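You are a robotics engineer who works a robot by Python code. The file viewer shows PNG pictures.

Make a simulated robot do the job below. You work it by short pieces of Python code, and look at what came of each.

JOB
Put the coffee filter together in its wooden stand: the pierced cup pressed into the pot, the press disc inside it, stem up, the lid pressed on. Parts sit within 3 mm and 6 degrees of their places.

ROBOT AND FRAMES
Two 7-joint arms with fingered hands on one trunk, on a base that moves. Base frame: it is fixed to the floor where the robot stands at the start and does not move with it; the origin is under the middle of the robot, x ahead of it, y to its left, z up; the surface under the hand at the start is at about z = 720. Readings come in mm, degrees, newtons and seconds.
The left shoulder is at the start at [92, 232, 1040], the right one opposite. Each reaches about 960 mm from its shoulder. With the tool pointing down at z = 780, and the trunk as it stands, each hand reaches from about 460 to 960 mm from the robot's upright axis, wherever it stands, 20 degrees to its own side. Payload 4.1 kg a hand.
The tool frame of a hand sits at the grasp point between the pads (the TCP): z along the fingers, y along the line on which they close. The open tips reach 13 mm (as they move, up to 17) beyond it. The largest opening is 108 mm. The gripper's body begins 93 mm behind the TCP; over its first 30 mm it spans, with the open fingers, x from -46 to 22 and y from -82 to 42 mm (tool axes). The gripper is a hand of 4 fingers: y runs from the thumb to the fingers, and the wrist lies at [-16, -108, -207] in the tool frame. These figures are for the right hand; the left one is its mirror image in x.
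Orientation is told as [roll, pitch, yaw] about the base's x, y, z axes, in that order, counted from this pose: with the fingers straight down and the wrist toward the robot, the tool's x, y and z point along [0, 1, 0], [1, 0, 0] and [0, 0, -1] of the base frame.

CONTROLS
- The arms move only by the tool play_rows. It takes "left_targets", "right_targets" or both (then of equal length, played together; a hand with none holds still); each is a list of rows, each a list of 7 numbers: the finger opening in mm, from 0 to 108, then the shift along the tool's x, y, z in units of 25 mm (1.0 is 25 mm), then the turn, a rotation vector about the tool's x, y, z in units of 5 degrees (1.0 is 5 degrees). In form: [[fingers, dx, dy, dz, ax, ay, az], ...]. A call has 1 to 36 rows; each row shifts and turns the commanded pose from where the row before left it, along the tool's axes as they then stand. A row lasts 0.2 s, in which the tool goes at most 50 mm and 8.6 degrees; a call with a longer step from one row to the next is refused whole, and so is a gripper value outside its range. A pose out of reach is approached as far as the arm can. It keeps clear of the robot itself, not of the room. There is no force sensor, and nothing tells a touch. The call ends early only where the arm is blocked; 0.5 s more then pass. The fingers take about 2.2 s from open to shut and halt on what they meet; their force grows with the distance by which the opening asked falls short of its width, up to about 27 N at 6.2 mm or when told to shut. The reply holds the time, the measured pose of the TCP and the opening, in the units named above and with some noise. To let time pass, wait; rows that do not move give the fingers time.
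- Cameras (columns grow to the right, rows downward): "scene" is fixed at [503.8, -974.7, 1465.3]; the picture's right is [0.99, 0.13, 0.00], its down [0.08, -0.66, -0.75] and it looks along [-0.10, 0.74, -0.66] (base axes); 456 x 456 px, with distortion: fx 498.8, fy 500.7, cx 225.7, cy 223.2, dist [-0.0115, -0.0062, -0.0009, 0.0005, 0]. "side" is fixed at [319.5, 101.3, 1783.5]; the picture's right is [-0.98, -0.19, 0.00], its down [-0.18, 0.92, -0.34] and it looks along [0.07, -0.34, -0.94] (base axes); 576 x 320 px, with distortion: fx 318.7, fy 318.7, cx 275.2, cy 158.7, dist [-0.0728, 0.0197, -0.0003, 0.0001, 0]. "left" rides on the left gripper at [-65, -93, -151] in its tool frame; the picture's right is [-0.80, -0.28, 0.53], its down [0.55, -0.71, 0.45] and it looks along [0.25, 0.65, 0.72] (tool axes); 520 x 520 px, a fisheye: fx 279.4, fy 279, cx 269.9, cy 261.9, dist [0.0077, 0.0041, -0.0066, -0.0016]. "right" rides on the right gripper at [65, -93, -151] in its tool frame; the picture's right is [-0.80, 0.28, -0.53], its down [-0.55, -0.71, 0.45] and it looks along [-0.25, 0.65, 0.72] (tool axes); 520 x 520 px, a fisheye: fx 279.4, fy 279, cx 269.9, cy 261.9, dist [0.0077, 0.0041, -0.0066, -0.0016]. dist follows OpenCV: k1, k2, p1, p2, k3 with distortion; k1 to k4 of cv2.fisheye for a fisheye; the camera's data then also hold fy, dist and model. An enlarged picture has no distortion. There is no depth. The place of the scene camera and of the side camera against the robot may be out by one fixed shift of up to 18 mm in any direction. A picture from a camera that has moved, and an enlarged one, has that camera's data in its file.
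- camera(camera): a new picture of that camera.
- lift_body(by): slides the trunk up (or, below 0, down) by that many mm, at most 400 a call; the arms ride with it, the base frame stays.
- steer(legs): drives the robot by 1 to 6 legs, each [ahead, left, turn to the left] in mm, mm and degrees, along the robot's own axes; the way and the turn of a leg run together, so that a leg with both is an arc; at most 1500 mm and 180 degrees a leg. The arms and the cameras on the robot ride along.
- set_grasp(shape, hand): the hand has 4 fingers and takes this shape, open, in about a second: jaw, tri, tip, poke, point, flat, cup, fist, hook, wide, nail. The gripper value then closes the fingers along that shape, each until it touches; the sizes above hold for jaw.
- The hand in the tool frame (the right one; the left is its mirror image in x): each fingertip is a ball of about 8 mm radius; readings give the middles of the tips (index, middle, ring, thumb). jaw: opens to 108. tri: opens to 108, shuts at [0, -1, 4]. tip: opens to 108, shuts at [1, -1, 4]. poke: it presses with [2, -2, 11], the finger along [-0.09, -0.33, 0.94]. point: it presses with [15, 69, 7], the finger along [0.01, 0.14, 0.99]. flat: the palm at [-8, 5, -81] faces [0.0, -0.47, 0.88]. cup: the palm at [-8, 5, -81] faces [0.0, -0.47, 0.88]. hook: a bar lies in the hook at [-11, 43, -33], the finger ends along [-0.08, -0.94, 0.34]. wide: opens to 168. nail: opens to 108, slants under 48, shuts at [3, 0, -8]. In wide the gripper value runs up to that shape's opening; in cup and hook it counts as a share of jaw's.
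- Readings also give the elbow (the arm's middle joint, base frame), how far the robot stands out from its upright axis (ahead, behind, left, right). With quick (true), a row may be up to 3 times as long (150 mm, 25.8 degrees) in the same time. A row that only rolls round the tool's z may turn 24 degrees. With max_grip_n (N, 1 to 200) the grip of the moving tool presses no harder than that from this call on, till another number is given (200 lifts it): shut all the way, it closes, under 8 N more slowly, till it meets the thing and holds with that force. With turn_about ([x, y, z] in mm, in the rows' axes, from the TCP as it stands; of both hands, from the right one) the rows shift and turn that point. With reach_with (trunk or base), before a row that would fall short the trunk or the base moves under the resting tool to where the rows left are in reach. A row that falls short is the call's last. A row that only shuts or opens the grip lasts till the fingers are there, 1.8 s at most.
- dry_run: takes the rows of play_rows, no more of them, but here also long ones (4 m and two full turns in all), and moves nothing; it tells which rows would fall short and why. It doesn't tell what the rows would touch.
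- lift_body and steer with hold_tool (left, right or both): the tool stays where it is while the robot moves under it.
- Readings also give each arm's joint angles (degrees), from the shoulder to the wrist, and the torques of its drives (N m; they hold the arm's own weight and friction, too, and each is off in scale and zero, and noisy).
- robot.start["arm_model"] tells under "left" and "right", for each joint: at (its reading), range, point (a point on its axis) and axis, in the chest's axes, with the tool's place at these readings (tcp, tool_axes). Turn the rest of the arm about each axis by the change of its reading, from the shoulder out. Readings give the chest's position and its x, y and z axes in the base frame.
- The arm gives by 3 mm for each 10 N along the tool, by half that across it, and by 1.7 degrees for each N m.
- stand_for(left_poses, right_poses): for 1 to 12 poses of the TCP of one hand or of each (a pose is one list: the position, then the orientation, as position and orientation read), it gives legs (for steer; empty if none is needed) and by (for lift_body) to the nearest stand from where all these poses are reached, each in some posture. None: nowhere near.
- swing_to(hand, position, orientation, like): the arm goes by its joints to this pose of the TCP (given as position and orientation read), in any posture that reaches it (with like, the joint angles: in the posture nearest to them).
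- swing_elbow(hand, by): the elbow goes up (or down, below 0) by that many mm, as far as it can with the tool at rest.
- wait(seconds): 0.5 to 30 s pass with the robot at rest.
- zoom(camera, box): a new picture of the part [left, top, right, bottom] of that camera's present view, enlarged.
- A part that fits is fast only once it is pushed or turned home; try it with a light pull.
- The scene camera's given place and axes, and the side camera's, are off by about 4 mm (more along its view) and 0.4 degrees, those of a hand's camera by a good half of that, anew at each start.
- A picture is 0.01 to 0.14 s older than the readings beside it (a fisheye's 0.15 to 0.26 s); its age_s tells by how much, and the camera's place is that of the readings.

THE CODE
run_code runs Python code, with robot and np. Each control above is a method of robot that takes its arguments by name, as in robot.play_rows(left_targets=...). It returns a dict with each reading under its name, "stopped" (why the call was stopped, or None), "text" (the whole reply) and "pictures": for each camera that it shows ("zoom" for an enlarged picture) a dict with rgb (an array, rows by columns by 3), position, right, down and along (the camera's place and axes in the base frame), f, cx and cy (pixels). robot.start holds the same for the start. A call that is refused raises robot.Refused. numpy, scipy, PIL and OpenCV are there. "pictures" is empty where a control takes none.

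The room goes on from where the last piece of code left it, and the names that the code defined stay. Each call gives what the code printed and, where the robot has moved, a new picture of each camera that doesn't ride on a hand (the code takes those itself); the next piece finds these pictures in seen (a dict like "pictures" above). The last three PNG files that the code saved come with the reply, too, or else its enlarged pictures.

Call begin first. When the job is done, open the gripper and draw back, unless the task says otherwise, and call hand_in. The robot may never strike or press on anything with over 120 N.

Request:
begin()

```text
The code runs in /workdir/runs/start0.
t: 0.0
left_position: [671.9, -51.0, 1006.2]
left_orientation: [0.1, 0.0, -0.1]
left_opening: 107.5
left_shape: jaw
left_fingertips: [[-9.3, 61.5, 4.1], [9.8, 62.8, 3.9], [28.8, 61.3, 0.1], [6.4, -60.7, 1.7]]
left_joint angles: [93.7, 29.9, -59.5, 97.6, 61.5, -99.5, 80.7]
left_joint torques: [23.5, 8.57, 17.37, -0.47, -1.45, 0.34, -0.34]
left_elbow: [471.0, 275.2, 1096.6]
right_position: [430.3, -520.0, 1039.9]
right_orientation: [0.2, 0.1, -0.1]
right_opening: 107.7
right_shape: jaw
right_fingertips: [[8.8, 60.7, 3.4], [-9.8, 62.2, 4.9], [-28.1, 61.6, -0.6], [-7.2, -61.0, 2.8]]
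right_joint angles: [27.2, 147.0, -48.6, 110.2, -23.9, 36.9, 150.7]
right_joint torques: [4.1, 13.98, 6.67, -5.69, 1.25, -0.77, 0.01]
right_elbow: [-2.8, -471.8, 1311.2]
trunk travel left (down, up): [-525.0, 415.0]
robot x, y, heading: [2.9, 0.3, -0.1]
stands out: [754.0, 289.0, 337.0, 649.0]
chest position: [2.2, -2.1, 1018.8]
chest axes: [[1.0, 0.0, -0.0032], [0.0, 1.0, 0.0018], [0.0032, -0.0018, 1.0]]
at 0 s; pictures: scene, side
```

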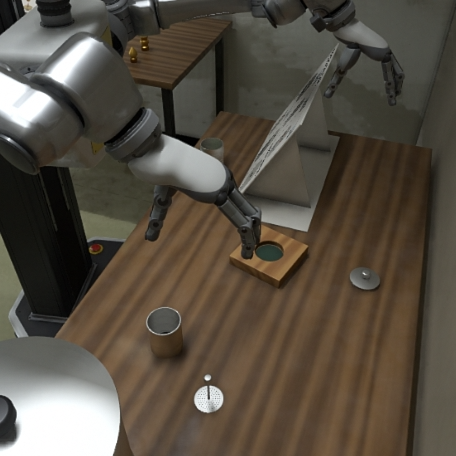

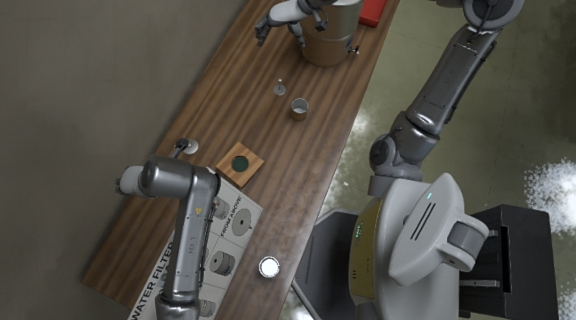

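```python
from PIL import Image
import cv2
def save(p,name,scale=1):
    im=Image.fromarray(np.asarray(p['rgb']).astype(np.uint8))
    if scale!=1: im=im.resize((int(im.width*scale),int(im.height*scale)),Image.LANCZOS)
    im.save(name)
print(robot.start.keys())
print(robot.start['arm_model'])
r=robot.camera(camera='left'); L0=r['pictures']['left']; print({k:v for k,v in L0.items() if k!='rgb'})
r=robot.camera(camera='right'); R0=r['pictures']['right']
save(L0,'l.png',2); save(R0,'r.png',2)
r=robot.zoom(camera='side',box=[150,160,310,320]); save(r['pictures']['zoom'],'z.png')
print({k:(v if k!='rgb' else v.shape) for k,v in r['pictures']['zoom'].items()})
```

```text
dict_keys(['stopped', 'text', 't', 'left_position', 'left_orientation', 'left_opening', 'left_shape', 'left_fingertips', 'left_joint angles', 'left_joint torques', 'left_elbow', 'right_position', 'right_orientation', 'right_opening', 'right_shape', 'right_fingertips', 'right_joint angles', 'right_joint torques', 'right_elbow', 'trunk travel left (down, up)', 'robot x, y, heading', 'stands out', 'chest position', 'chest axes', 'pictures', 'arm_model'])
{'left': {'at': [93.66, 29.92, -59.48, 97.61, 61.52, -99.53, 80.73], 'range': [[-66.0, 170.0], [-23.0, 147.0], [-147.0, 147.0], [2.0, 144.0], [-164.0, 164.0], [-115.0, 115.0], [-172.0, 172.0]], 'point': [[66.8, 167.5, 0.2], [88.4, 234.3, 22.3], [200.1, 256.4, 36.9], [465.9, 277.8, 78.9], [499.7, 177.1, 108.3], [556.7, -30.6, 199.0], [590.0, -30.8, 155.3]], 'axis': [[0.0009, -0.9559, -0.2938], [-0.067, -0.2932, 0.9537], [-0.973, -0.1924, -0.1274], [0.1698, -0.223, -0.9599], [-0.0261, 0.9727, -0.2306], [-0.785, -0.1628, -0.5978], [-0.6061, 0.0021, 0.7954]], 'slides': [False, False, False, False, False, False, False], 'tcp': [666.0, -47.4, -7.3], 'tool_axes': [[0.0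, 1.0, -0.0027], [1.0, 0.0, 0.0054], [0.0054, -0.0027, -1.0]]}, 'right': {'at': [27.16, 147.0, -48.61, 110.2, -23.85, 36.88, 150.65], 'range': [[-66.0, 170.0], [-23.0, 147.0], [-147.0, 147.0], [2.0, 144.0], [-164.0, 164.0], [-115.0, 115.0], [-172.0, 172.0]], 'point': [[66.7, -163.8, 0.8], [76.7, -236.7, 3.3], [42.8, -301.5, 91.9], [-9.3, -469.1, 296.8], [86.4, -522.6, 285.4], [314.0, -531.8, 233.0], [347.4, -531.9, 189.3]], 'axis': [[-0.0009, -0.9548, 0.2973], [-0.8884, -0.1357, -0.4386], [-0.2947, -0.5641, 0.7713], [0.4337, 0.6403, 0.634], [0.9009, -0.2945, -0.3188], [0.3896, 0.8725, 0.2949], [0.6058, -0.0016, -0.7956]], 'slides': [False, False, False, False, False, False, False], 'tcp': [423.3, -516.1, 26.6], 'tool_axes': [[-0.0004, 1.0, -0.0023], [1.0, 0.0004, 0.005], [0.005, -0.0023, -1.0]]}}
{'position': array([ 579. , -115.4, 1158. ]), 'right': array([-0.2831, -0.7979, -0.5323]), 'down': array([-0.7072,  0.5485, -0.4463]), 'along': array([ 0.648 ,  0.2501, -0.7194]), 'f': 279.4, 'cx': 269.9, 'cy': 261.9, 'fy': 279.0, 'dist': array([ 0.0077,  0.0041, -0.0066, -0.0016]), 'model': 'fisheye', 'age_s': 0.183}
{'position': array([ 319.5,  101.3, 1783.5]), 'right': array([-0.9821, -0.1885,  0.    ]), 'down': array([-0.177 ,  0.9219, -0.3447]), 'along': array([ 0.065 , -0.3385, -0.9387]), 'f': 619.4, 'cx': 378.6, 'cy': -2.7, 'age_s': 0.048, 'rgb': (320, 576, 3)}
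at 0 s; pictures: l.png, r.png, z.png
```

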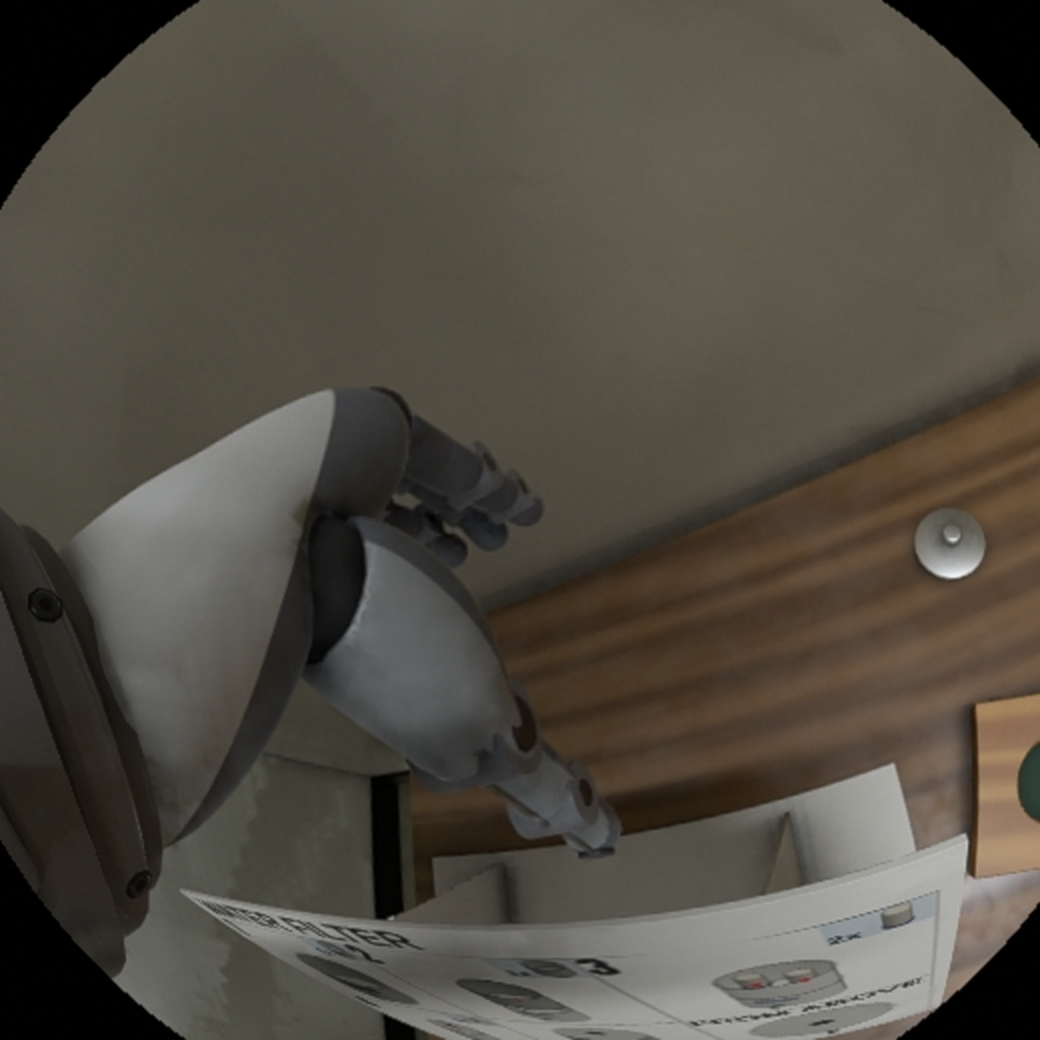

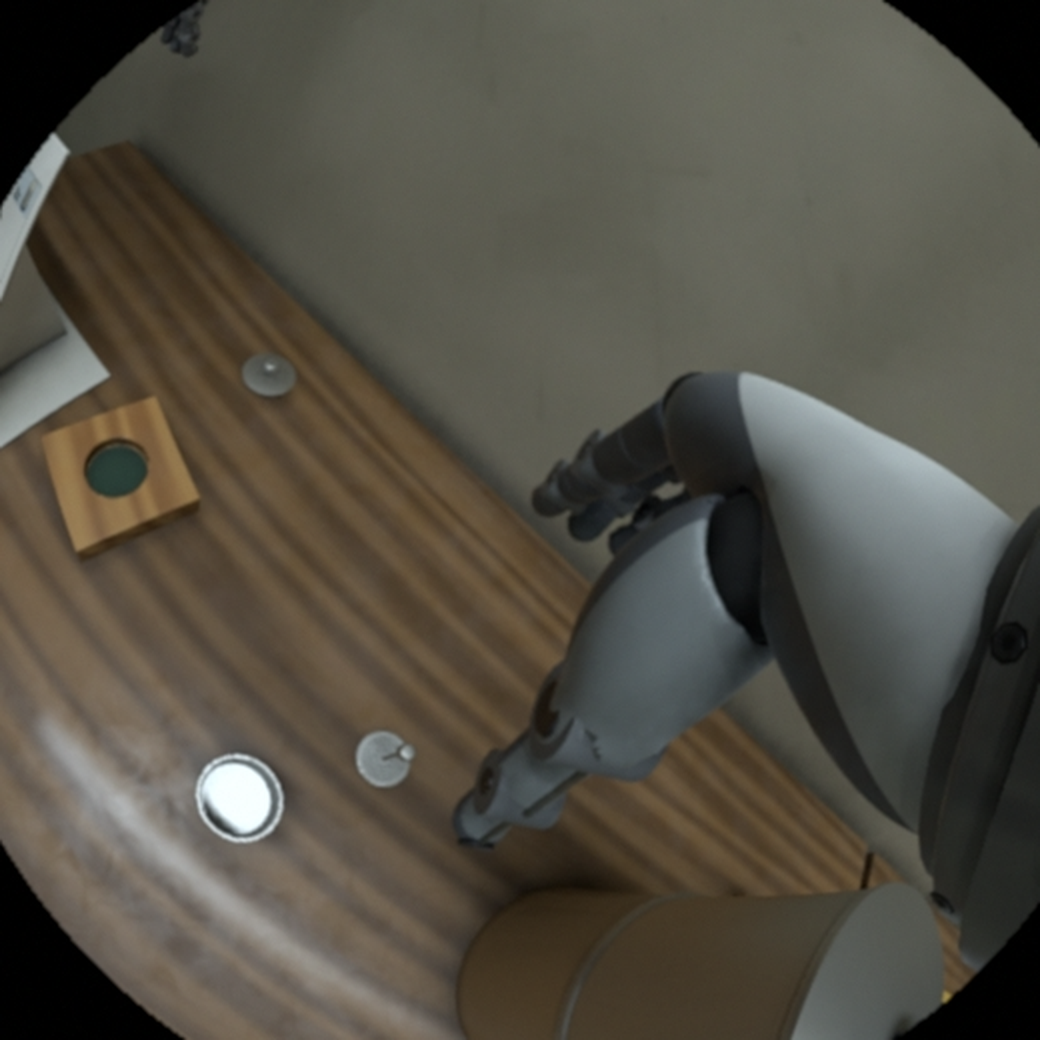

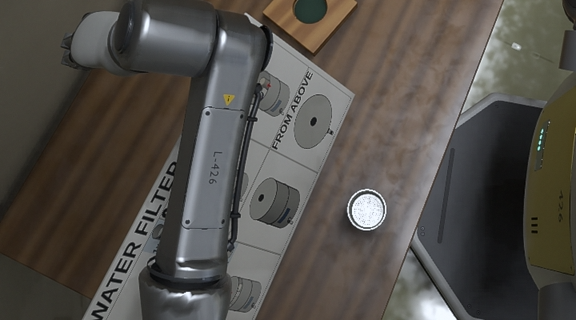

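```python
def zm(cam,box):
    return robot.zoom(camera=cam,box=list(box))['pictures']['zoom']
def tile(ps,name,ncol=2):
    ims=[np.asarray(p['rgb'] if isinstance(p,dict) else p).astype(np.uint8) for p in ps]
    h=max(i.shape[0] for i in ims); w=max(i.shape[1] for i in ims)
    nr=(len(ims)+ncol-1)//ncol
    out=np.zeros((nr*h,ncol*w,3),np.uint8)
    for k,i in enumerate(ims):
        out[(k//ncol)*h:(k//ncol)*h+i.shape[0],(k%ncol)*w:(k%ncol)*w+i.shape[1]]=i
    Image.fromarray(out).save(name)
Zs={}
Zs['s_pot']=zm('scene',[125,293,205,373])
Zs['s_disc']=zm('scene',[170,353,246,429])
Zs['s_lid']=zm('scene',[326,240,402,316])
Zs['s_stand']=zm('scene',[220,210,316,306])
Zs['s_cup']=zm('scene',[175,115,251,191])
tile([Zs[k] for k in ['s_pot','s_disc','s_lid','s_stand','s_cup']],'a.png',3)
Zs['d_cup']=zm('side',[220,240,316,294])
Zs['d_pot']=zm('side',[242,72,338,126])
Zs['d_stand']=zm('side',[192,137,288,191])
Zs['d_lid']=zm('side',[140,120,236,174])
tile([Zs[k] for k in ['d_cup','d_pot','d_stand','d_lid']],'b.png',2)
Zs['r_pot']=zm('right',[76,355,164,443])
Zs['r_disc']=zm('right',[150,335,238,423])
Zs['r_stand']=zm('right',[10,185,110,285])
Zs['l_lid']=zm('left',[430,228,518,316])
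tile([Zs[k] for k in ['r_pot','r_disc','r_stand','l_lid']],'c.png',2)
for k,v in Zs.items(): print(k,{a:b for a,b in v.items() if a!='rgb'})
```

```text
s_pot {'position': array([ 503.8, -974.7, 1465.3]), 'right': array([0.9918, 0.1278, 0.    ]), 'down': array([ 0.0847, -0.6578, -0.7484]), 'along': array([-0.0956,  0.7423, -0.6632]), 'f': 2833.3, 'cx': 573.5, 'cy': -394.7, 'age_s': 0.057}
s_disc {'position': array([ 503.8, -974.7, 1465.3]), 'right': array([0.9918, 0.1278, 0.    ]), 'down': array([ 0.0847, -0.6578, -0.7484]), 'along': array([-0.0956,  0.7423, -0.6632]), 'f': 2980.9, 'cx': 334.4, 'cy': -773.9, 'age_s': 0.057}
s_lid {'position': array([ 503.8, -974.7, 1465.3]), 'right': array([0.9918, 0.1278, 0.    ]), 'down': array([ 0.0847, -0.6578, -0.7484]), 'along': array([-0.0956,  0.7423, -0.6632]), 'f': 2980.9, 'cx': -599.6, 'cy': -99.1, 'age_s': 0.057}
s_stand {'position': array([ 503.8, -974.7, 1465.3]), 'right': array([0.9918, 0.1278, 0.    ]), 'down': array([ 0.0847, -0.6578, -0.7484]), 'along': array([-0.0956,  0.7423, -0.6632]), 'f': 2366.8, 'cx': 27.0, 'cy': 63.2, 'age_s': 0.057}
s_cup {'position': array([ 503.8, -974.7, 1465.3]), 'right': array([0.9918, 0.1278, 0.    ]), 'down': array([ 0.0847, -0.6578, -0.7484]), 'along': array([-0.0956,  0.7423, -0.6632]), 'f': 2993.9, 'cx': 304.2, 'cy': 647.6, 'age_s': 0.057}
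d_cup {'position': array([ 319.5,  101.3, 1783.5]), 'right': array([-0.9821, -0.1885,  0.    ]), 'down': array([-0.177 ,  0.9219, -0.3447]), 'along': array([ 0.065 , -0.3385, -0.9387]), 'f': 1831.1, 'cx': 330.0, 'cy': -469.5, 'age_s': 0.048}
d_pot {'position': array([ 319.5,  101.3, 1783.5]), 'right': array([-0.9821, -0.1885,  0.    ]), 'down': array([-0.177 ,  0.9219, -0.3447]), 'along': array([ 0.065 , -0.3385, -0.9387]), 'f': 1867.1, 'cx': 200.5, 'cy': 511.6, 'age_s': 0.048}
d_stand {'position': array([ 319.5,  101.3, 1783.5]), 'right': array([-0.9821, -0.1885,  0.    ]), 'down': array([-0.177 ,  0.9219, -0.3447]), 'along': array([ 0.065 , -0.3385, -0.9387]), 'f': 1879.4, 'cx': 496.9, 'cy': 128.5, 'age_s': 0.048}
d_lid {'position': array([ 319.5,  101.3, 1783.5]), 'right': array([-0.9821, -0.1885,  0.    ]), 'down': array([-0.177 ,  0.9219, -0.3447]), 'along': array([ 0.065 , -0.3385, -0.9387]), 'f': 1861.0, 'cx': 802.9, 'cy': 229.1, 'age_s': 0.048}
r_pot {'position': array([ 338.2, -454.8, 1192.1]), 'right': array([ 0.284 , -0.7973,  0.5326]), 'down': array([-0.706 , -0.5497, -0.4466]), 'along': array([ 0.6488, -0.2492, -0.719 ]), 'f': 868.1, 'cx': 879.3, 'cy': -309.6, 'age_s': 0.225}
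r_disc {'position': array([ 338.2, -454.8, 1192.1]), 'right': array([ 0.284 , -0.7973,  0.5326]), 'down': array([-0.706 , -0.5497, -0.4466]), 'along': array([ 0.6488, -0.2492, -0.719 ]), 'f': 1209.8, 'cx': 645.0, 'cy': -326.2, 'age_s': 0.225}
r_stand {'position': array([ 338.2, -454.8, 1192.1]), 'right': array([ 0.284 , -0.7973,  0.5326]), 'down': array([-0.706 , -0.5497, -0.4466]), 'along': array([ 0.6488, -0.2492, -0.719 ]), 'f': 698.8, 'cx': 969.7, 'cy': 362.0, 'age_s': 0.225}
l_lid {'position': array([ 579. , -115.4, 1158. ]), 'right': array([-0.2831, -0.7979, -0.5323]), 'down': array([-0.7072,  0.5485, -0.4463]), 'along': array([ 0.648 ,  0.2501, -0.7194]), 'f': 866.8, 'cx': -557.9, 'cy': 215.1, 'age_s': 0.183}
at 0 s; pictures: a.png, b.png, c.png
```

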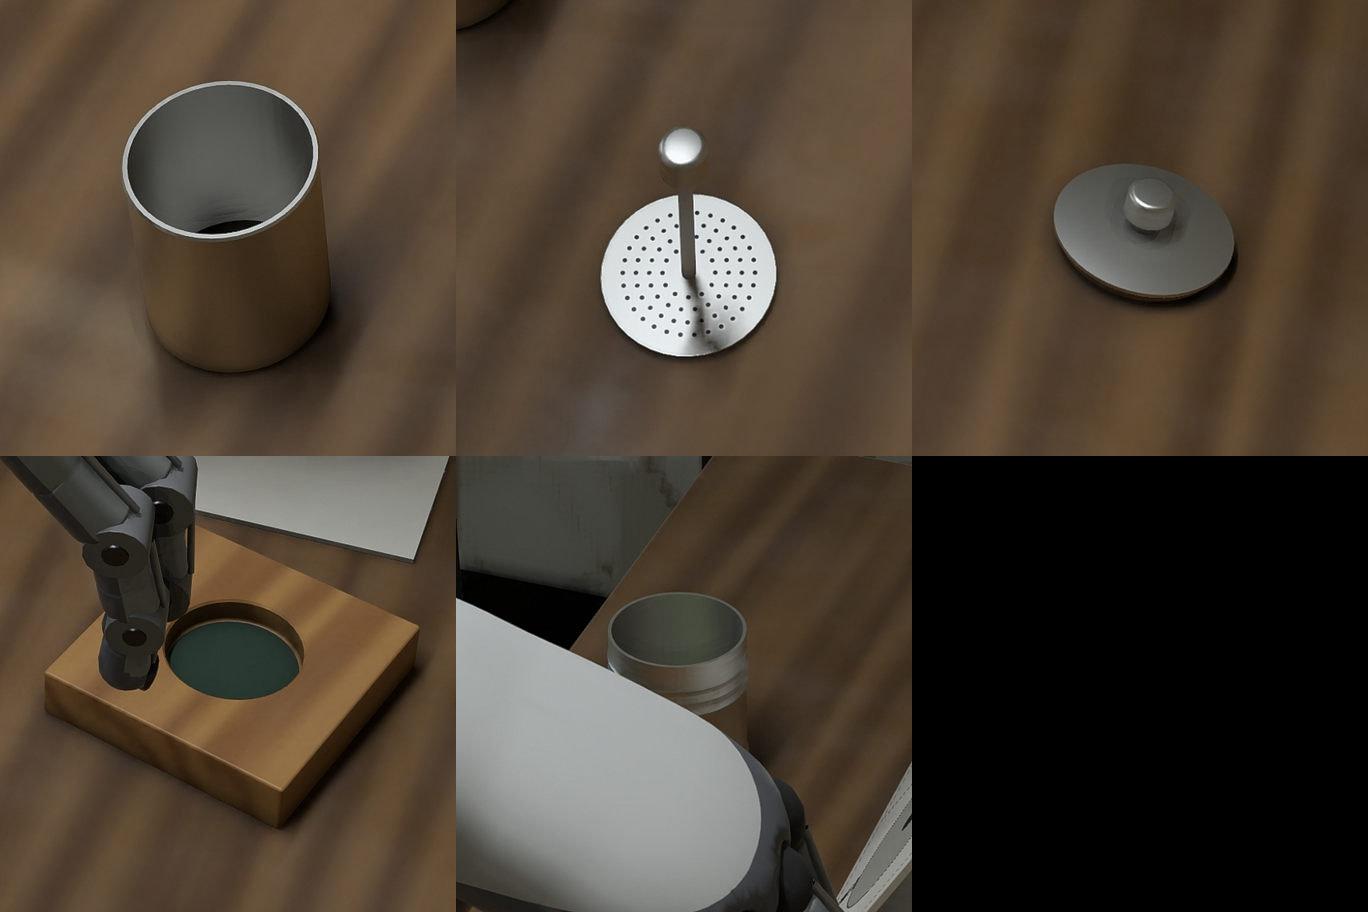

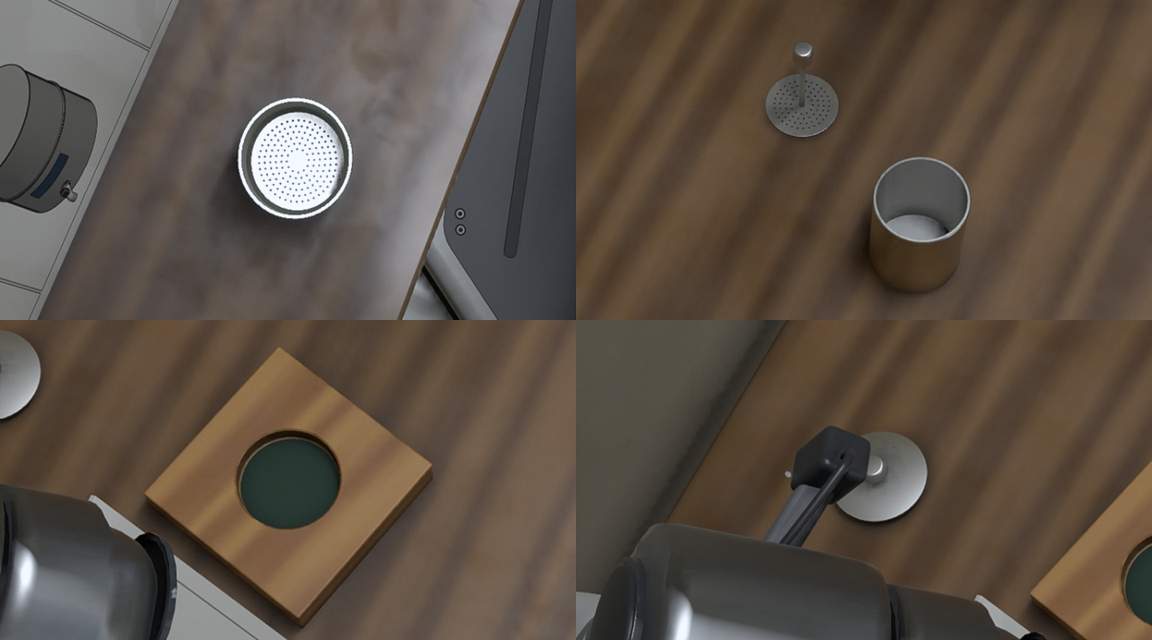

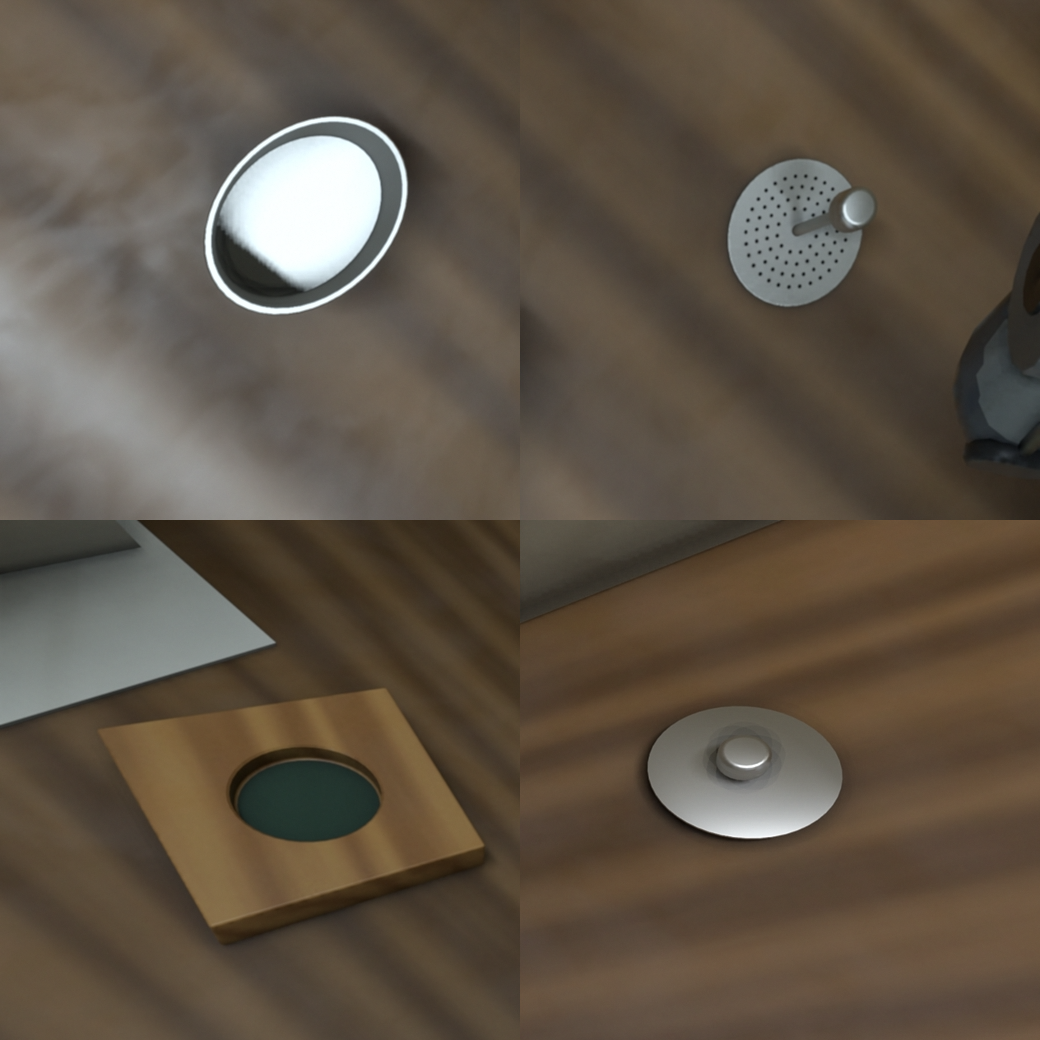

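```python
from scipy.spatial.transform import Rotation as Rot
from scipy.optimize import least_squares
np.set_printoptions(precision=1,suppress=True)
def camR(p): return np.array([p['right'],p['down'],p['along']],float)
def ray(p,u,v):
    f=p['f']; fy=p.get('fy',f)
    m=p.get('model')
    if m is None or 'dist' not in p:
        d=np.array([(u-p['cx'])/f,(v-p['cy'])/fy,1.])
    else:
        K=np.array([[f,0,p['cx']],[0,fy,p['cy']],[0,0,1.]])
        pt=np.array([[[u,v]]],float)
        if m=='fisheye': q=cv2.fisheye.undistortPoints(pt,K,np.array(p['dist'],float))
        else: q=cv2.undistortPoints(pt,K,np.array(p['dist'],float))
        d=np.array([q[0,0,0],q[0,0,1],1.])
    d=camR(p).T@d
    return np.array(p['position'],float),d/np.linalg.norm(d)
def proj(p,X):
    X=np.atleast_2d(np.array(X,float))
    c=(X-np.array(p['position']))@camR(p).T
    f=p['f']; fy=p.get('fy',f); m=p.get('model')
    if m is None or 'dist' not in p:
        return np.stack([c[:,0]/c[:,2]*f+p['cx'],c[:,1]/c[:,2]*fy+p['cy']],1)
    if m=='fisheye':
        r=np.hypot(c[:,0],c[:,1]); th=np.arctan2(r,c[:,2]); k=p['dist']
        td=th*(1+k[0]*th**2+k[1]*th**4+k[2]*th**6+k[3]*th**8)
        return np.stack([c[:,0]/r*td*f+p['cx'],c[:,1]/r*td*fy+p['cy']],1)
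    K=np.array([[f,0,p['cx']],[0,fy,p['cy']],[0,0,1.]])
    q,_=cv2.projectPoints(c,np.zeros(3),np.zeros(3),K,np.array(p['dist'],float))
    return q[:,0,:]
def onz(p,u,v,z):
    o,d=ray(p,u,v); return o+d*(z-o[2])/d[2]
def tri(obs):
    A=np.zeros((3,3)); b=np.zeros(3); rs=[ray(*o) for o in obs]
    for o,d in rs:
        M=np.eye(3)-np.outer(d,d); A+=M; b+=M@o
    X=np.linalg.solve(A,b)
    return X,[round(float(np.linalg.norm(np.cross(X-o,d))),1) for o,d in rs]
Z=Zs
print('pot rim',tri([(Z['s_pot'],220,160),(Z['d_pot'],346,199),(Z['r_pot'],307,215)]))
print('disc',tri([(Z['s_disc'],232,275),(Z['d_pot'],226,105),(Z['r_disc'],275,232)]))
print('disc knob',tri([(Z['s_disc'],228,146),(Z['d_pot'],228,49),(Z['r_disc'],337,208)]))
print('lid knob',tri([(Z['s_lid'],238,192),(Z['l_lid'],226,231)]))
print('lid c',tri([(Z['s_lid'],232,230),(Z['l_lid'],225,251),(Z['d_lid'],305,156)]))
print('stand c',tri([(Z['s_stand'],234,193),(Z['r_stand'],305,273),(Z['d_stand'],289,159)]))
print('cup',tri([(Z['s_cup'],221,173),(Z['d_cup'],295,158)]))
print('stand corners')
print(tri([(Z['s_stand'],419,170),(Z['r_stand'],387,168),(Z['d_stand'],145,177)]))
print(tri([(Z['s_stand'],280,334),(Z['r_stand'],485,326),(Z['d_stand'],279,27)]))
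print(tri([(Z['s_stand'],46,217),(Z['r_stand'],214,407),(Z['d_stand'],433,145)]))
print(tri([(Z['r_stand'],99,210),(Z['d_stand'],300,296)]))
for k,a,b,z in [('s_pot',(123,165),(318,155),790),('d_pot',(298,199),(394,199),790),('d_cup',(238,158),(352,158),790),('s_cup',(152,173),(291,173),790),('s_disc',(145,275),(320,275),722),('d_pot',(190,105),(262,105),722),('s_lid',(142,216),(322,243),728),('d_stand',(236,159),(341,159),745)]:
    print(k,np.linalg.norm(onz(Z[k],*a,z)-onz(Z[k],*b,z)))
```

```text
pot rim (array([ 341., -473.,  788.]), [7.0, 1.2, 7.9])
disc (array([ 431.2, -566.5,  723.2]), [7.8, 2.4, 8.6])
disc knob (array([ 431.2, -566.3,  787.2]), [7.5, 2.5, 8.7])
lid knob (array([ 699.9, -272.8,  744.2]), [8.4, 8.4])
lid c (array([ 701.1, -271.9,  724.8]), [8.0, 6.9, 2.6])
stand c (array([ 507.8, -234.7,  744.1]), [9.2, 9.3, 2.7])
cup (array([337. ,  82.6, 782.9]), [4.4, 4.4])
stand corners
(array([ 588.3, -209.9,  743.8]), [9.9, 10.8, 4.4])
(array([ 532.2, -315.9,  745.7]), [9.6, 9.7, 3.6])
(array([ 428.4, -259.5,  742.2]), [8.6, 10.2, 3.0])
(array([ 488.3, -153.7,  744.6]), [5.9, 5.9])
s_pot 57.17604297587505
d_pot 57.98461013906963
d_cup 58.5287016609942
s_cup 57.5740834356753
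s_disc 47.09660351923371
d_pot 47.398699759393
s_lid 58.44428068964401
d_stand 61.444184593664644
at 0 s; pictures: none, as the robot has not moved
```

```python
S0=robot.camera(camera='scene')['pictures']['scene']; D0=robot.camera(camera='side')['pictures']['side']
print({k:v for k,v in S0.items() if k!='rgb'})
def ortho(p,z,x0=0,x1=1000,y0=-1000,y1=500,res=1.5):
    xs=np.arange(x1,x0,-res); ys=np.arange(y1,y0,-res)
    XX,YY=np.meshgrid(xs,ys,indexing='ij')
    P=np.stack([XX.ravel(),YY.ravel(),np.full(XX.size,z)],1)
    uv=proj(p,P).astype(np.float32).reshape(XX.shape+(2,))
    im=cv2.remap(np.asarray(p['rgb']).astype(np.uint8),uv[...,0],uv[...,1],cv2.INTER_CUBIC)
    return im
im=ortho(D0,720,x0=-300)
for x in range(-200,1000,100):
    r_=int((1000-x)/1.5); cv2.line(im,(0,r_),(im.shape[1],r_),(255,255,0),1); cv2.putText(im,str(x),(2,r_-2),0,0.4,(255,255,0))
for y in range(-900,500,100):
    c_=int((500-y)/1.5); cv2.line(im,(c_,0),(c_,im.shape[0]),(255,255,0),1); cv2.putText(im,str(y),(c_+2,12),0,0.4,(255,255,0))
Image.fromarray(im).save('a.png')
save(S0,'b.png',2.3); save(D0,'c.png',2.3)
```

```text
{'position': array([ 503.8, -974.7, 1465.3]), 'right': array([1. , 0.1, 0. ]), 'down': array([ 0.1, -0.7, -0.7]), 'along': array([-0.1,  0.7, -0.7]), 'f': 498.8, 'cx': 225.7, 'cy': 223.2, 'fy': 500.7, 'dist': array([-0., -0., -0.,  0.,  0.]), 'model': 'radial', 'age_s': 0.057}
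at 0 s; pictures: a.png, b.png, c.png
```

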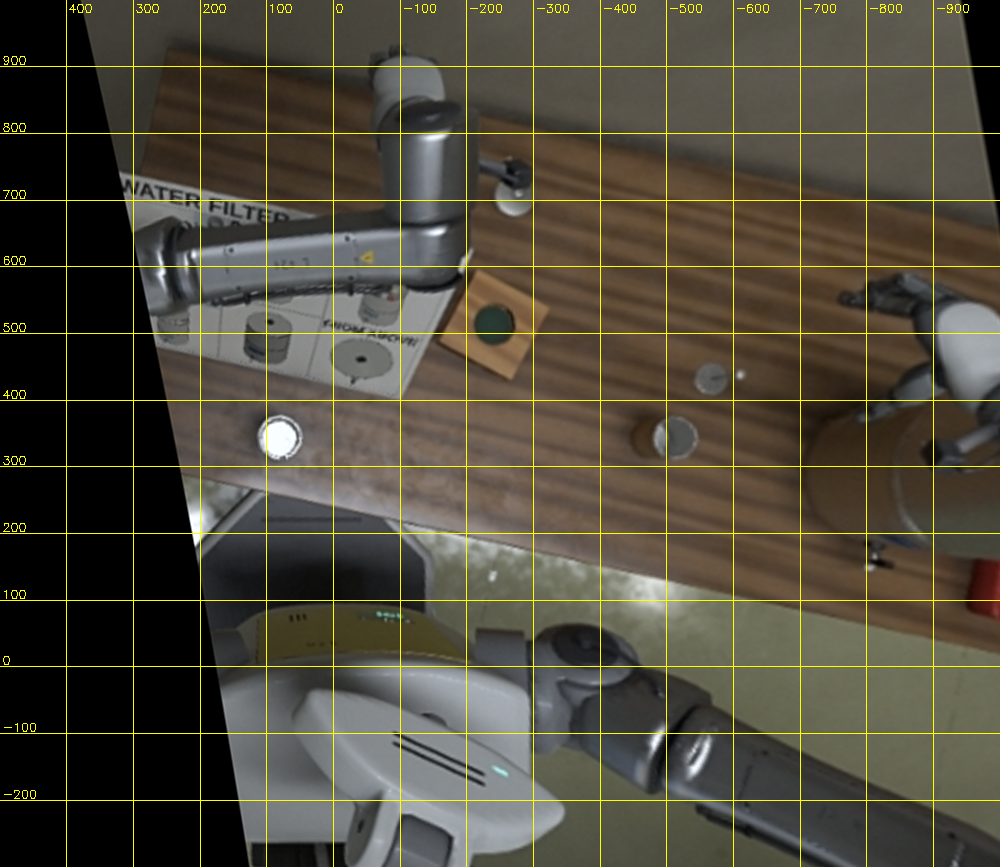

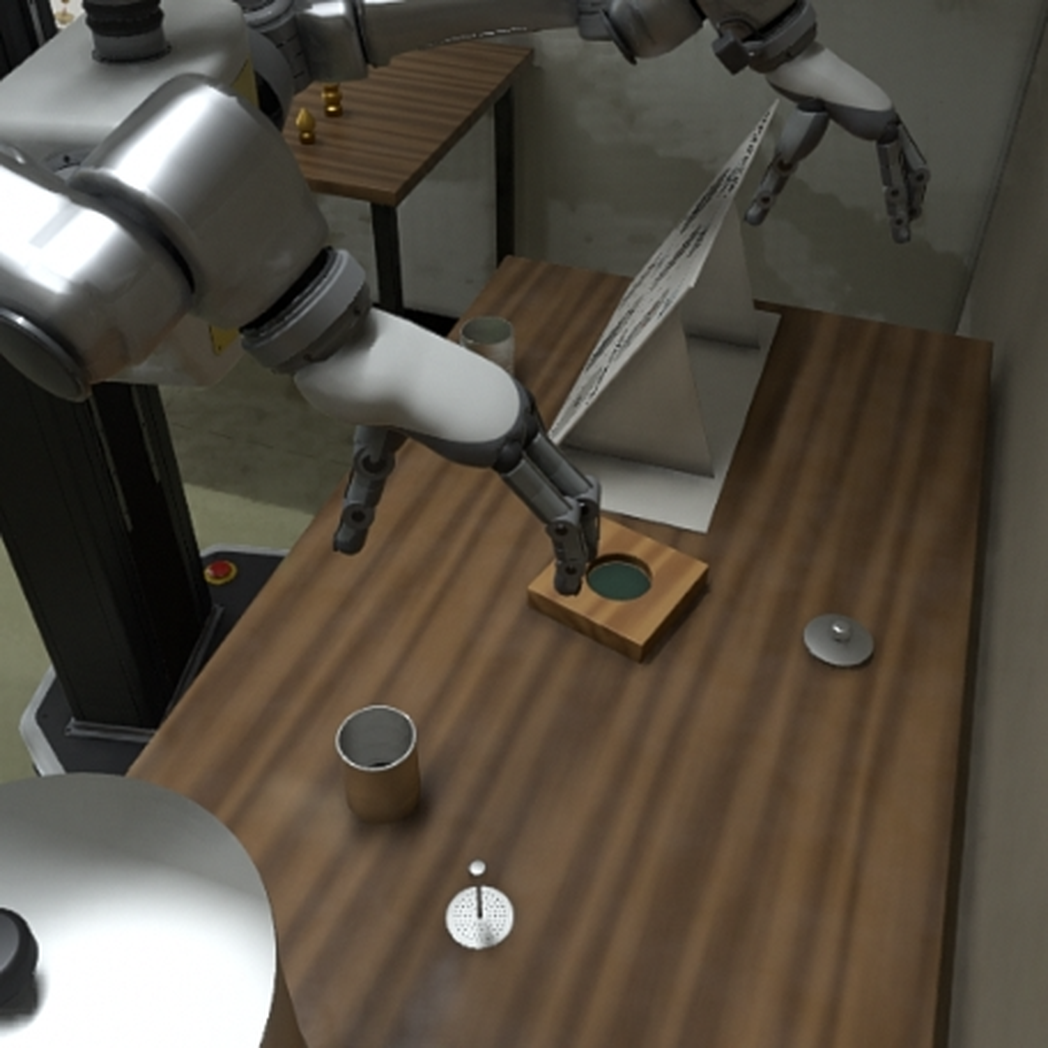

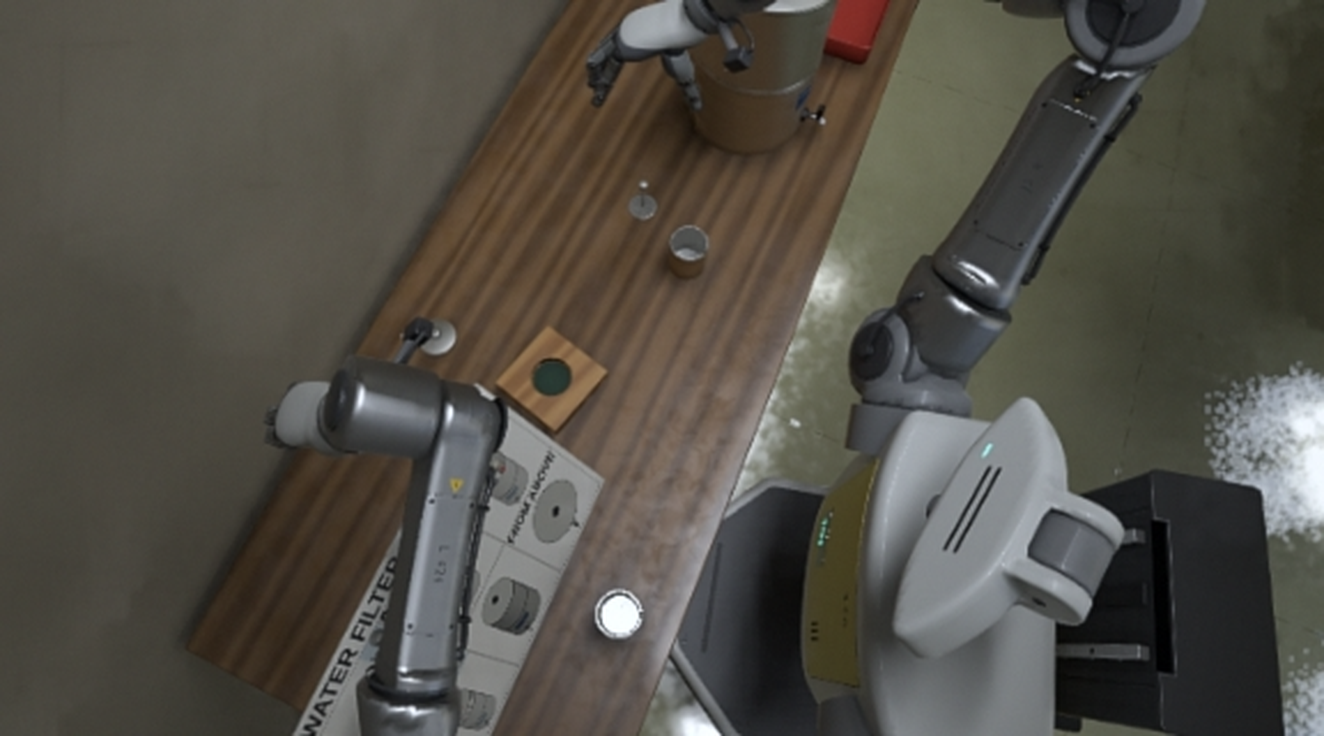

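```python
print('poster top near',tri([(S0,301.3,124.3),(L0,483.5,418)]))
print('poster top far',tri([(S0,338,43.5),(L0,90.5,445)]))
print('poster bottom near',onz(D0,602/2.3,478/2.3,722))
RB=np.array([[0,1,0],[1,0,0],[0,0,-1.]])
def R_of(o): return Rot.from_euler('xyz',o,degrees=True).as_matrix()@RB
def o_of(R): return Rot.from_matrix(R@RB.T).as_euler('xyz',degrees=True)
st=robot.start
CMD={h:[np.array(st[h+'_position'],float),R_of(st[h+'_orientation'])] for h in('left','right')}
GRIP={'left':108.,'right':108.}
LAST=st
def mkrows(p0,R0,p1,R1,g,step=30,astep=6,n=None):
    p1=np.array(p1,float)
    rv=Rot.from_matrix(R0.T@R1).as_rotvec()
    if n is None: n=max(1,int(np.ceil(max(np.linalg.norm(p1-p0)/step,np.degrees(np.linalg.norm(rv))/astep))))
    rows=[];R=R0.copy()
    for i in range(n):
        d=R.T@((p1-p0)/n)
        rows.append([float(g)]+[float(x) for x in d/25]+[float(x) for x in np.degrees(rv/n)/5])
        R=R@Rot.from_rotvec(rv/n).as_matrix()
    return rows
def dry(wps,h='right'):
    p,R=CMD[h]; rows=[]
    for q,o in wps:
        rows+=mkrows(p,R,q,R_of(o),GRIP[h],step=150,astep=30); p=np.array(q,float);R=R_of(o)
    r=robot.dry_run(**{h+'_targets':rows}); print(r['text']); return r
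dry([([341,-473,900],[0,0,0]),([341,-473,770],[0,0,0])])
dry([([508,-235,900],[0,0,10]),([508,-235,770],[0,0,10])])
dry([([431,-566,900],[0,0,-10]),([431,-566,770],[0,0,-10])])
dry([([700,-272,900],[0,0,10]),([700,-272,740],[0,0,10])])
dry([([400,-250,900],[0,0,40]),([337,83,900],[0,0,70]),([337,83,770],[0,0,70])])
for yaw in (0,30,60,80):
    print(yaw,robot.stand_for(right_poses=[[337,83,770,0,0,yaw],[337,83,880,0,0,yaw],[508,-235,880,0,0,20],[508,-235,770,0,0,20],[700,-272,740,0,0,20],[341,-473,770,0,0,0],[431,-566,780,0,0,0]])['text'])
```

```text
poster top near (array([ 546.3, -135.2,  978.7]), [6.7, 6.7])
poster top far (array([ 615.5,  129.6, 1041.7]), [9.6, 9.6])
poster bottom near [ 404.3 -100.   722. ]
every row is in reach
right fingertips at the last pose, as now bent (base frame): [[401.0, -464.0, 767.0], [402.0, -483.0, 767.0], [402.0, -501.0, 771.0], [279.0, -480.0, 769.0]]
right hand would fall short: row 2, 3, 4 (row 2: joint 2, 7 at its end (1 is at the shoulder); short by 38.0 mm and 1.0 degrees; another posture of the arm reaches the last pose; with reach_with the robot looks for a place from which the rows are in reach)
right fingertips at the last pose, as now bent (base frame): [[565.0, -215.0, 766.0], [569.0, -233.0, 766.0], [572.0, -251.0, 771.0], [447.0, -252.0, 768.0]]
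every row is in reach
right fingertips at the last pose, as now bent (base frame): [[492.0, -567.0, 767.0], [489.0, -586.0, 767.0], [486.0, -604.0, 771.0], [369.0, -562.0, 769.0]]
right hand would fall short: row 3, 4, 5 (row 3: joint 2, 7 at its end (1 is at the shoulder); short by 133.0 mm and 3.0 degrees; another posture of the arm reaches the last pose; with reach_with the robot looks for a place from which the rows are in reach)
right fingertips at the last pose, as now bent (base frame): [[757.0, -252.0, 737.0], [761.0, -270.0, 737.0], [764.0, -288.0, 741.0], [639.0, -289.0, 739.0]]
right hand would fall short: row 5, 6, 7 (row 5: joint 2, 7 at its end (1 is at the shoulder); short by 105.0 mm and 9.0 degrees; another posture of the arm reaches the last pose; with reach_with the robot looks for a place from which the rows are in reach)
right fingertips at the last pose, as now bent (base frame): [[347.0, 143.0, 765.0], [365.0, 138.0, 765.0], [382.0, 132.0, 769.0], [320.0, 23.0, 767.0]]
0 legs: []
by: 0.0
30 legs: []
by: 0.0
60 legs: []
by: 0.0
80 legs: []
by: 0.0
at 0 s; pictures: scene, side
```

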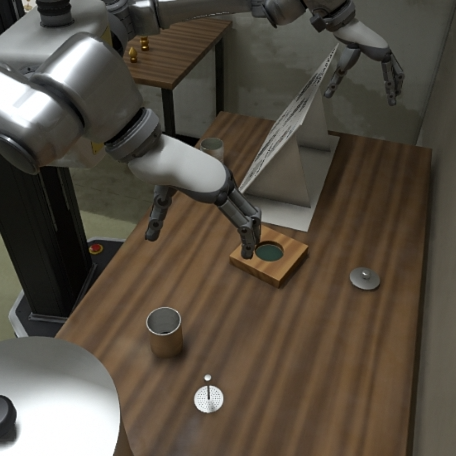

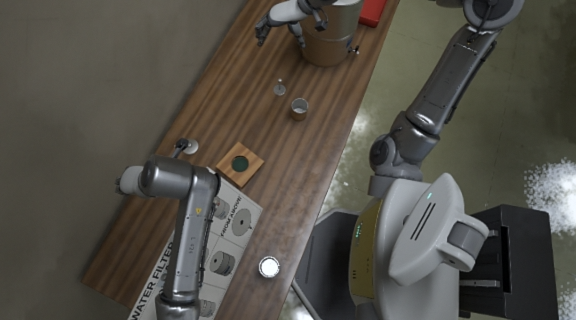

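```python
AM=robot.start['arm_model']
def fk(h,q,chest=None,pts=False):
    m=AM[h]; T=np.eye(4); P=[]
    for i in range(7):
        a=np.array(m['axis'][i]); a/=np.linalg.norm(a); c=np.array(m['point'][i])
        P.append((T@np.r_[c,1])[:3])
        Ri=Rot.from_rotvec(a*np.radians(q[i]-m['at'][i])).as_matrix()
        Ti=np.eye(4); Ti[:3,:3]=Ri; Ti[:3,3]=c-Ri@c
        T=T@Ti
    p=(T@np.r_[m['tcp'],1])[:3]; R=T[:3,:3]@np.array(m['tool_axes']).T
    if chest is None: chest=(np.array(LAST['chest position']),np.array(LAST['chest axes']).T)
    cp,cR=chest
    if pts: return cp+cR@p,cR@R,np.array([cp+cR@x for x in P])
    return cp+cR@p,cR@R
print(fk('right',st['right_joint angles']))
def ik(h,p,o,q0,chest=None,w=0.02):
    rg=np.array(AM[h]['range']); Rt=R_of(o); mid=rg.mean(1); half=(rg[:,1]-rg[:,0])/2
    def f(q):
        pp,R=fk(h,q,chest)
        return np.r_[pp-p,Rot.from_matrix(Rt.T@R).as_rotvec()*300,w*50*((q-mid)/half)**3]
    s=least_squares(f,np.clip(q0,rg[:,0]+1,rg[:,1]-1),bounds=(rg[:,0],rg[:,1]),max_nfev=60)
    return s.x,np.linalg.norm(s.fun[:6]),np.min(np.minimum(s.x-rg[:,0],rg[:,1]-s.x))
rng=np.random.default_rng(0)
rg=np.array(AM['right']['range'])
import time
t0=time.time()
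for chest in [(np.array([0,0,1019.]),np.eye(3)),(np.array([-100,0,1150.]),np.eye(3))]:
    sols=[]
    for k in range(14):
        q,e,m=ik('right',np.array([508,-235,850.]),[0,0,15],rng.uniform(rg[:,0],rg[:,1]),chest)
        if e<2 and not any(np.abs(q-s).max()<15 for s in sols):
            sols.append(q); print(q,round(m),fk('right',q,chest,True)[2][3])
    print()
print(time.time()-t0)
```

```text
(array([ 425.6, -518.2, 1043.3]), array([[-0.,  1.,  0.],
       [ 1.,  0., -0.],
       [-0.,  0., -1.]]))
[ 133.9  -13.6  141.   125.8  -66.2  -71.7 -102.4] 6 [ 343.1    8.8 1210.6]
[-47.3 138.6  33.  138.8  43.  -33.4  93.9] 5 [ 225.4 -501.4 1241.7]
[  67.3   83.5  -57.7  126.2 -108.7   63.9 -130. ] 18 [ 257.5 -573.8 1083.5]
[  82.9   85.8  -77.1  126.5 -108.1   56.6 -126.7] 18 [ 256.  -565.4 1128.2]
[ 108.9   84.3 -109.   126.3 -108.3   45.5 -121. ] 18 [ 256.8 -540.5 1194.8]
[  31.2   38.9  -10.9  144.    46.9 -115.    41.4] 0 [ 290.3 -452.7  787. ]

[ 40.2  61.3 -51.6 122.9  39.5 -67.6  54.4] 21 [ 184.6 -536.  1029.8]
[ 23.9  20.4 -10.5 119.3  22.9 -98.7  14.3] 16 [ 159.7 -352.   835.9]
[  87.5   70.5 -117.1  121.7   27.7  -38.3   92.1] 22 [ 238.6 -515.9 1233.6]
[109.2 -22.4 147.  122.3 144.2  72.   67.2] 0 [ 284.7   14.1 1183. ]
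[  44.1   62.4  -42.2  105.8 -124.6   64.2 -145.9] 26 [ 197.2 -536.6 1053.9]
[113.2 -15.8 139.8 105.7 -52.2 -65.  -97. ] 7 [ 301.2  -13.2 1227.5]
[ 59.8  70.4 -79.5 123.3  37.6 -53.5  70. ] 21 [ 207.9 -545.8 1130.2]
[  24.6   18.1   10.7  109.5 -153.8   98.9  171.9] 0 [ 164.2 -348.   837.1]

4.574790954589844
at 0 s; pictures: none, as the robot has not moved
```

```python
def upd(r,sync=False):
    global LAST
    LAST=r
    if sync:
        for h in('left','right'): CMD[h]=[np.array(r[h+'_position'],float),R_of(r[h+'_orientation'])]
def show(r,h='right'):
    print('t',r['t'],'stopped',r['stopped'],h,r[h+'_position'],r[h+'_orientation'],'open',r[h+'_opening'],'q',r[h+'_joint angles'])
r=robot.lift_body(by=130); upd(r,True); show(r); show(r,'left')
r=robot.steer(legs=[[-130,0,0]]); upd(r,True); print(r['text'])
dry([([450,330,1150],[0,0,0])],'left')
```

```text
t 2.1 stopped None right [431.0, -519.7, 1169.7] [0.3, 0.2, -0.1] open 107.7 q [27.1, 146.9, -48.5, 110.0, -23.9, 37.1, 150.7]
t 2.1 stopped None left [673.6, -52.3, 1136.0] [0.1, 0.0, -0.1] open 107.5 q [93.7, 29.8, -59.5, 97.5, 61.6, -99.6, 80.7]
t: 3.9
left_position: [538.2, -51.4, 1137.8]
left_orientation: [0.1, -0.1, -0.1]
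left_opening: 107.5
left_shape: jaw
left_fingertips: [[-9.3, 61.5, 4.1], [9.8, 62.8, 3.9], [28.8, 61.3, 0.1], [6.4, -60.7, 1.7]]
left_joint angles: [93.8, 29.9, -59.4, 97.7, 61.6, -99.7, 80.8]
left_joint torques: [22.65, 7.97, 16.66, -0.44, -1.44, 0.37, -0.32]
left_elbow: [335.1, 278.4, 1225.6]
right_position: [296.0, -520.9, 1169.5]
right_orientation: [0.2, 0.0, -0.1]
right_opening: 107.7
right_shape: jaw
right_fingertips: [[8.8, 60.7, 3.4], [-9.8, 62.2, 4.9], [-28.1, 61.6, -0.6], [-7.2, -61.0, 2.8]]
right_joint angles: [27.4, 147.0, -48.7, 110.2, -23.9, 37.0, 150.7]
right_joint torques: [3.66, 13.47, 6.82, -5.94, 1.22, -0.86, 0.01]
right_elbow: [-137.4, -469.1, 1444.8]
trunk travel left (down, up): [-654.0, 286.0]
robot x, y, heading: [-133.8, -1.1, -0.3]
stands out: [752.0, 289.0, 336.0, 649.0]
chest position: [-131.0, -2.4, 1147.9]
chest axes: [[1.0, -0.0001, -0.0016], [0.0001, 1.0, 0.0018], [0.0016, -0.0018, 1.0]]
every row is in reach
left fingertips at the last pose, as now bent (base frame): [[511.0, 322.0, 1145.0], [512.0, 341.0, 1145.0], [512.0, 359.0, 1149.0], [389.0, 338.0, 1148.0]]
at 4 s; pictures: scene, side
```

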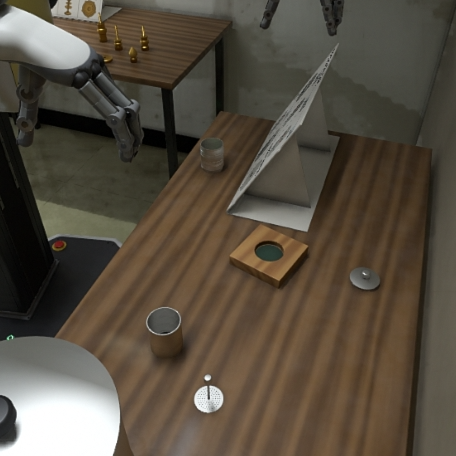

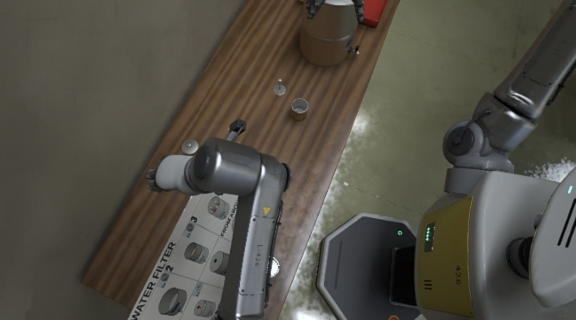

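```python
def go(p,o=None,h='right',g=None,step=30,astep=6,n=None,hold=0,R=None,quiet=False,**kw):
    p0,R0_=CMD[h]
    R1=R if R is not None else (R0_ if o is None else R_of(o))
    if p is None: p=p0
    if g is not None: GRIP[h]=g
    rows=mkrows(p0,R0_,p,R1,GRIP[h],step,astep,n)+[[float(GRIP[h]),0,0,0,0,0,0]]*hold
    for i in range(0,len(rows),36):
        r=robot.play_rows(**{h+'_targets':rows[i:i+36]},**kw)
        if r['stopped']: break
    CMD[h]=[np.array(p,float),R1]; upd(r)
    if r['stopped'] or 'short' in r['text']:
        print('!!!',r['text']); CMD[h]=[np.array(r[h+'_position'],float),R_of(r[h+'_orientation'])]
    if not quiet: show(r,h); print('   err',np.array(r[h+'_position'])-p)
    return r
r=go([450,330,1150],[0,0,0],'left')
q0=np.array(LAST['right_joint angles'])
q1,e,m=ik('right',np.array([380,-400,1130.]),[0,0,0],[60,70,-80,123,37,-53,70]); print(q1,e,m)
for s in np.linspace(0,1,9):
    p,R,P=fk('right',q0+(q1-q0)*s,pts=True); print(p,o_of(R),P[3])
for p,o in [([341,-473,770],[0,0,0]),([508,-235,770],[0,0,15]),([508,-235,900],[0,0,15]),([337,83,770],[0,0,40]),([337,83,770],[0,0,20]),([337,83,900],[0,0,40]),([431,-566,780],[0,0,0]),([700,-272,740],[0,0,15])]:
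    q,e,m=ik('right',np.array(p,float),o,q1); print(p,o,q,round(e,1),round(m),fk('right',q,pts=True)[2][3])
```

```text
t 7.6 stopped None left [450.3, 332.8, 1148.0] [0.1, 0.0, -0.1] open 107.5 q [69.7, 85.9, -40.8, 126.1, 80.1, -84.5, 58.5]
   err [ 0.3  2.8 -2. ]
[ 35.3 103.1 -12.6 132.5  86.8 -72.1  52.1] 0.003634530438997396 11.513573901504714
[ 295.1 -517.3 1174.1] [-0.  -0.2  0. ] [-137.2 -470.9 1444.5]
[ 366.7 -474.4 1211.5] [  3.  -16.6   5.8] [-125.2 -496.9 1425.3]
[ 417.5 -451.2 1253.1] [  5.  -30.2   5.3] [-111.7 -520.5 1404.3]
[ 450.3 -447.2 1282.2] [  8.  -38.6  -0.4] [ -96.8 -541.6 1382. ]
[ 468.4 -453.7 1287.3] [ 11.2 -40.5  -8.4] [ -80.6 -559.9 1358.5]
[ 472.4 -458.1 1266. ] [ 11.8 -36.2 -13.9] [ -63.2 -575.4 1334. ]
[ 460.5 -450.7 1224.4] [  8.9 -26.9 -14.2] [ -44.6 -588.  1308.8]
[ 429.8 -429.3 1174.8] [  4.3 -14.4  -9.5] [ -25.2 -597.5 1283.1]
[ 380. -400. 1130.] [0. 0. 0.] [  -5.  -604.  1257.1]
[341, -473, 770] [0, 0, 0] [  6.7  93.6 -50.4 122.7  17.2 -31.8  79.1] 0.0 21 [ -26.5 -620.7 1152.6]
[508, -235, 770] [0, 0, 15] [ 43.1  58.6 -64.2 111.4  33.1 -55.4  57.9] 0.0 33 [ 171.8 -521.4 1019.8]
[508, -235, 900] [0, 0, 15] [ 57.1  67.8 -64.5 120.8  48.2 -61.5  59.1] 0.0 23 [ 186.2 -539.5 1114.9]
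[337, 83, 770] [0, 0, 40] [ 55.2  28.  -84.8 121.9  20.4 -74.2  69.9] 0.0 22 [ 270.9 -338.6  964.6]
[337, 83, 770] [0, 0, 20] [ 59.9  24.  -90.3 121.5  18.7 -87.4  93.7] 0.0 23 [ 288.7 -305.6  980.1]
[337, 83, 900] [0, 0, 40] [ 76.1  33.9 -83.7 132.7  38.  -76.4  80.3] 0.0 11 [ 324.5 -335.2 1106.4]
[431, -566, 780] [0, 0, 0] [ 10.7  83.3 -35.2 103.6  54.3 -34.9  37. ] 0.0 40 [  -0.8 -613.9 1095.4]
[700, -272, 740] [0, 0, 15] [ 54.1  35.4 -52.8  58.8  53.6 -46.3  17.9] 0.0 57 [ 267.8 -387.1  993.7]
at 8 s; pictures: scene, side
```

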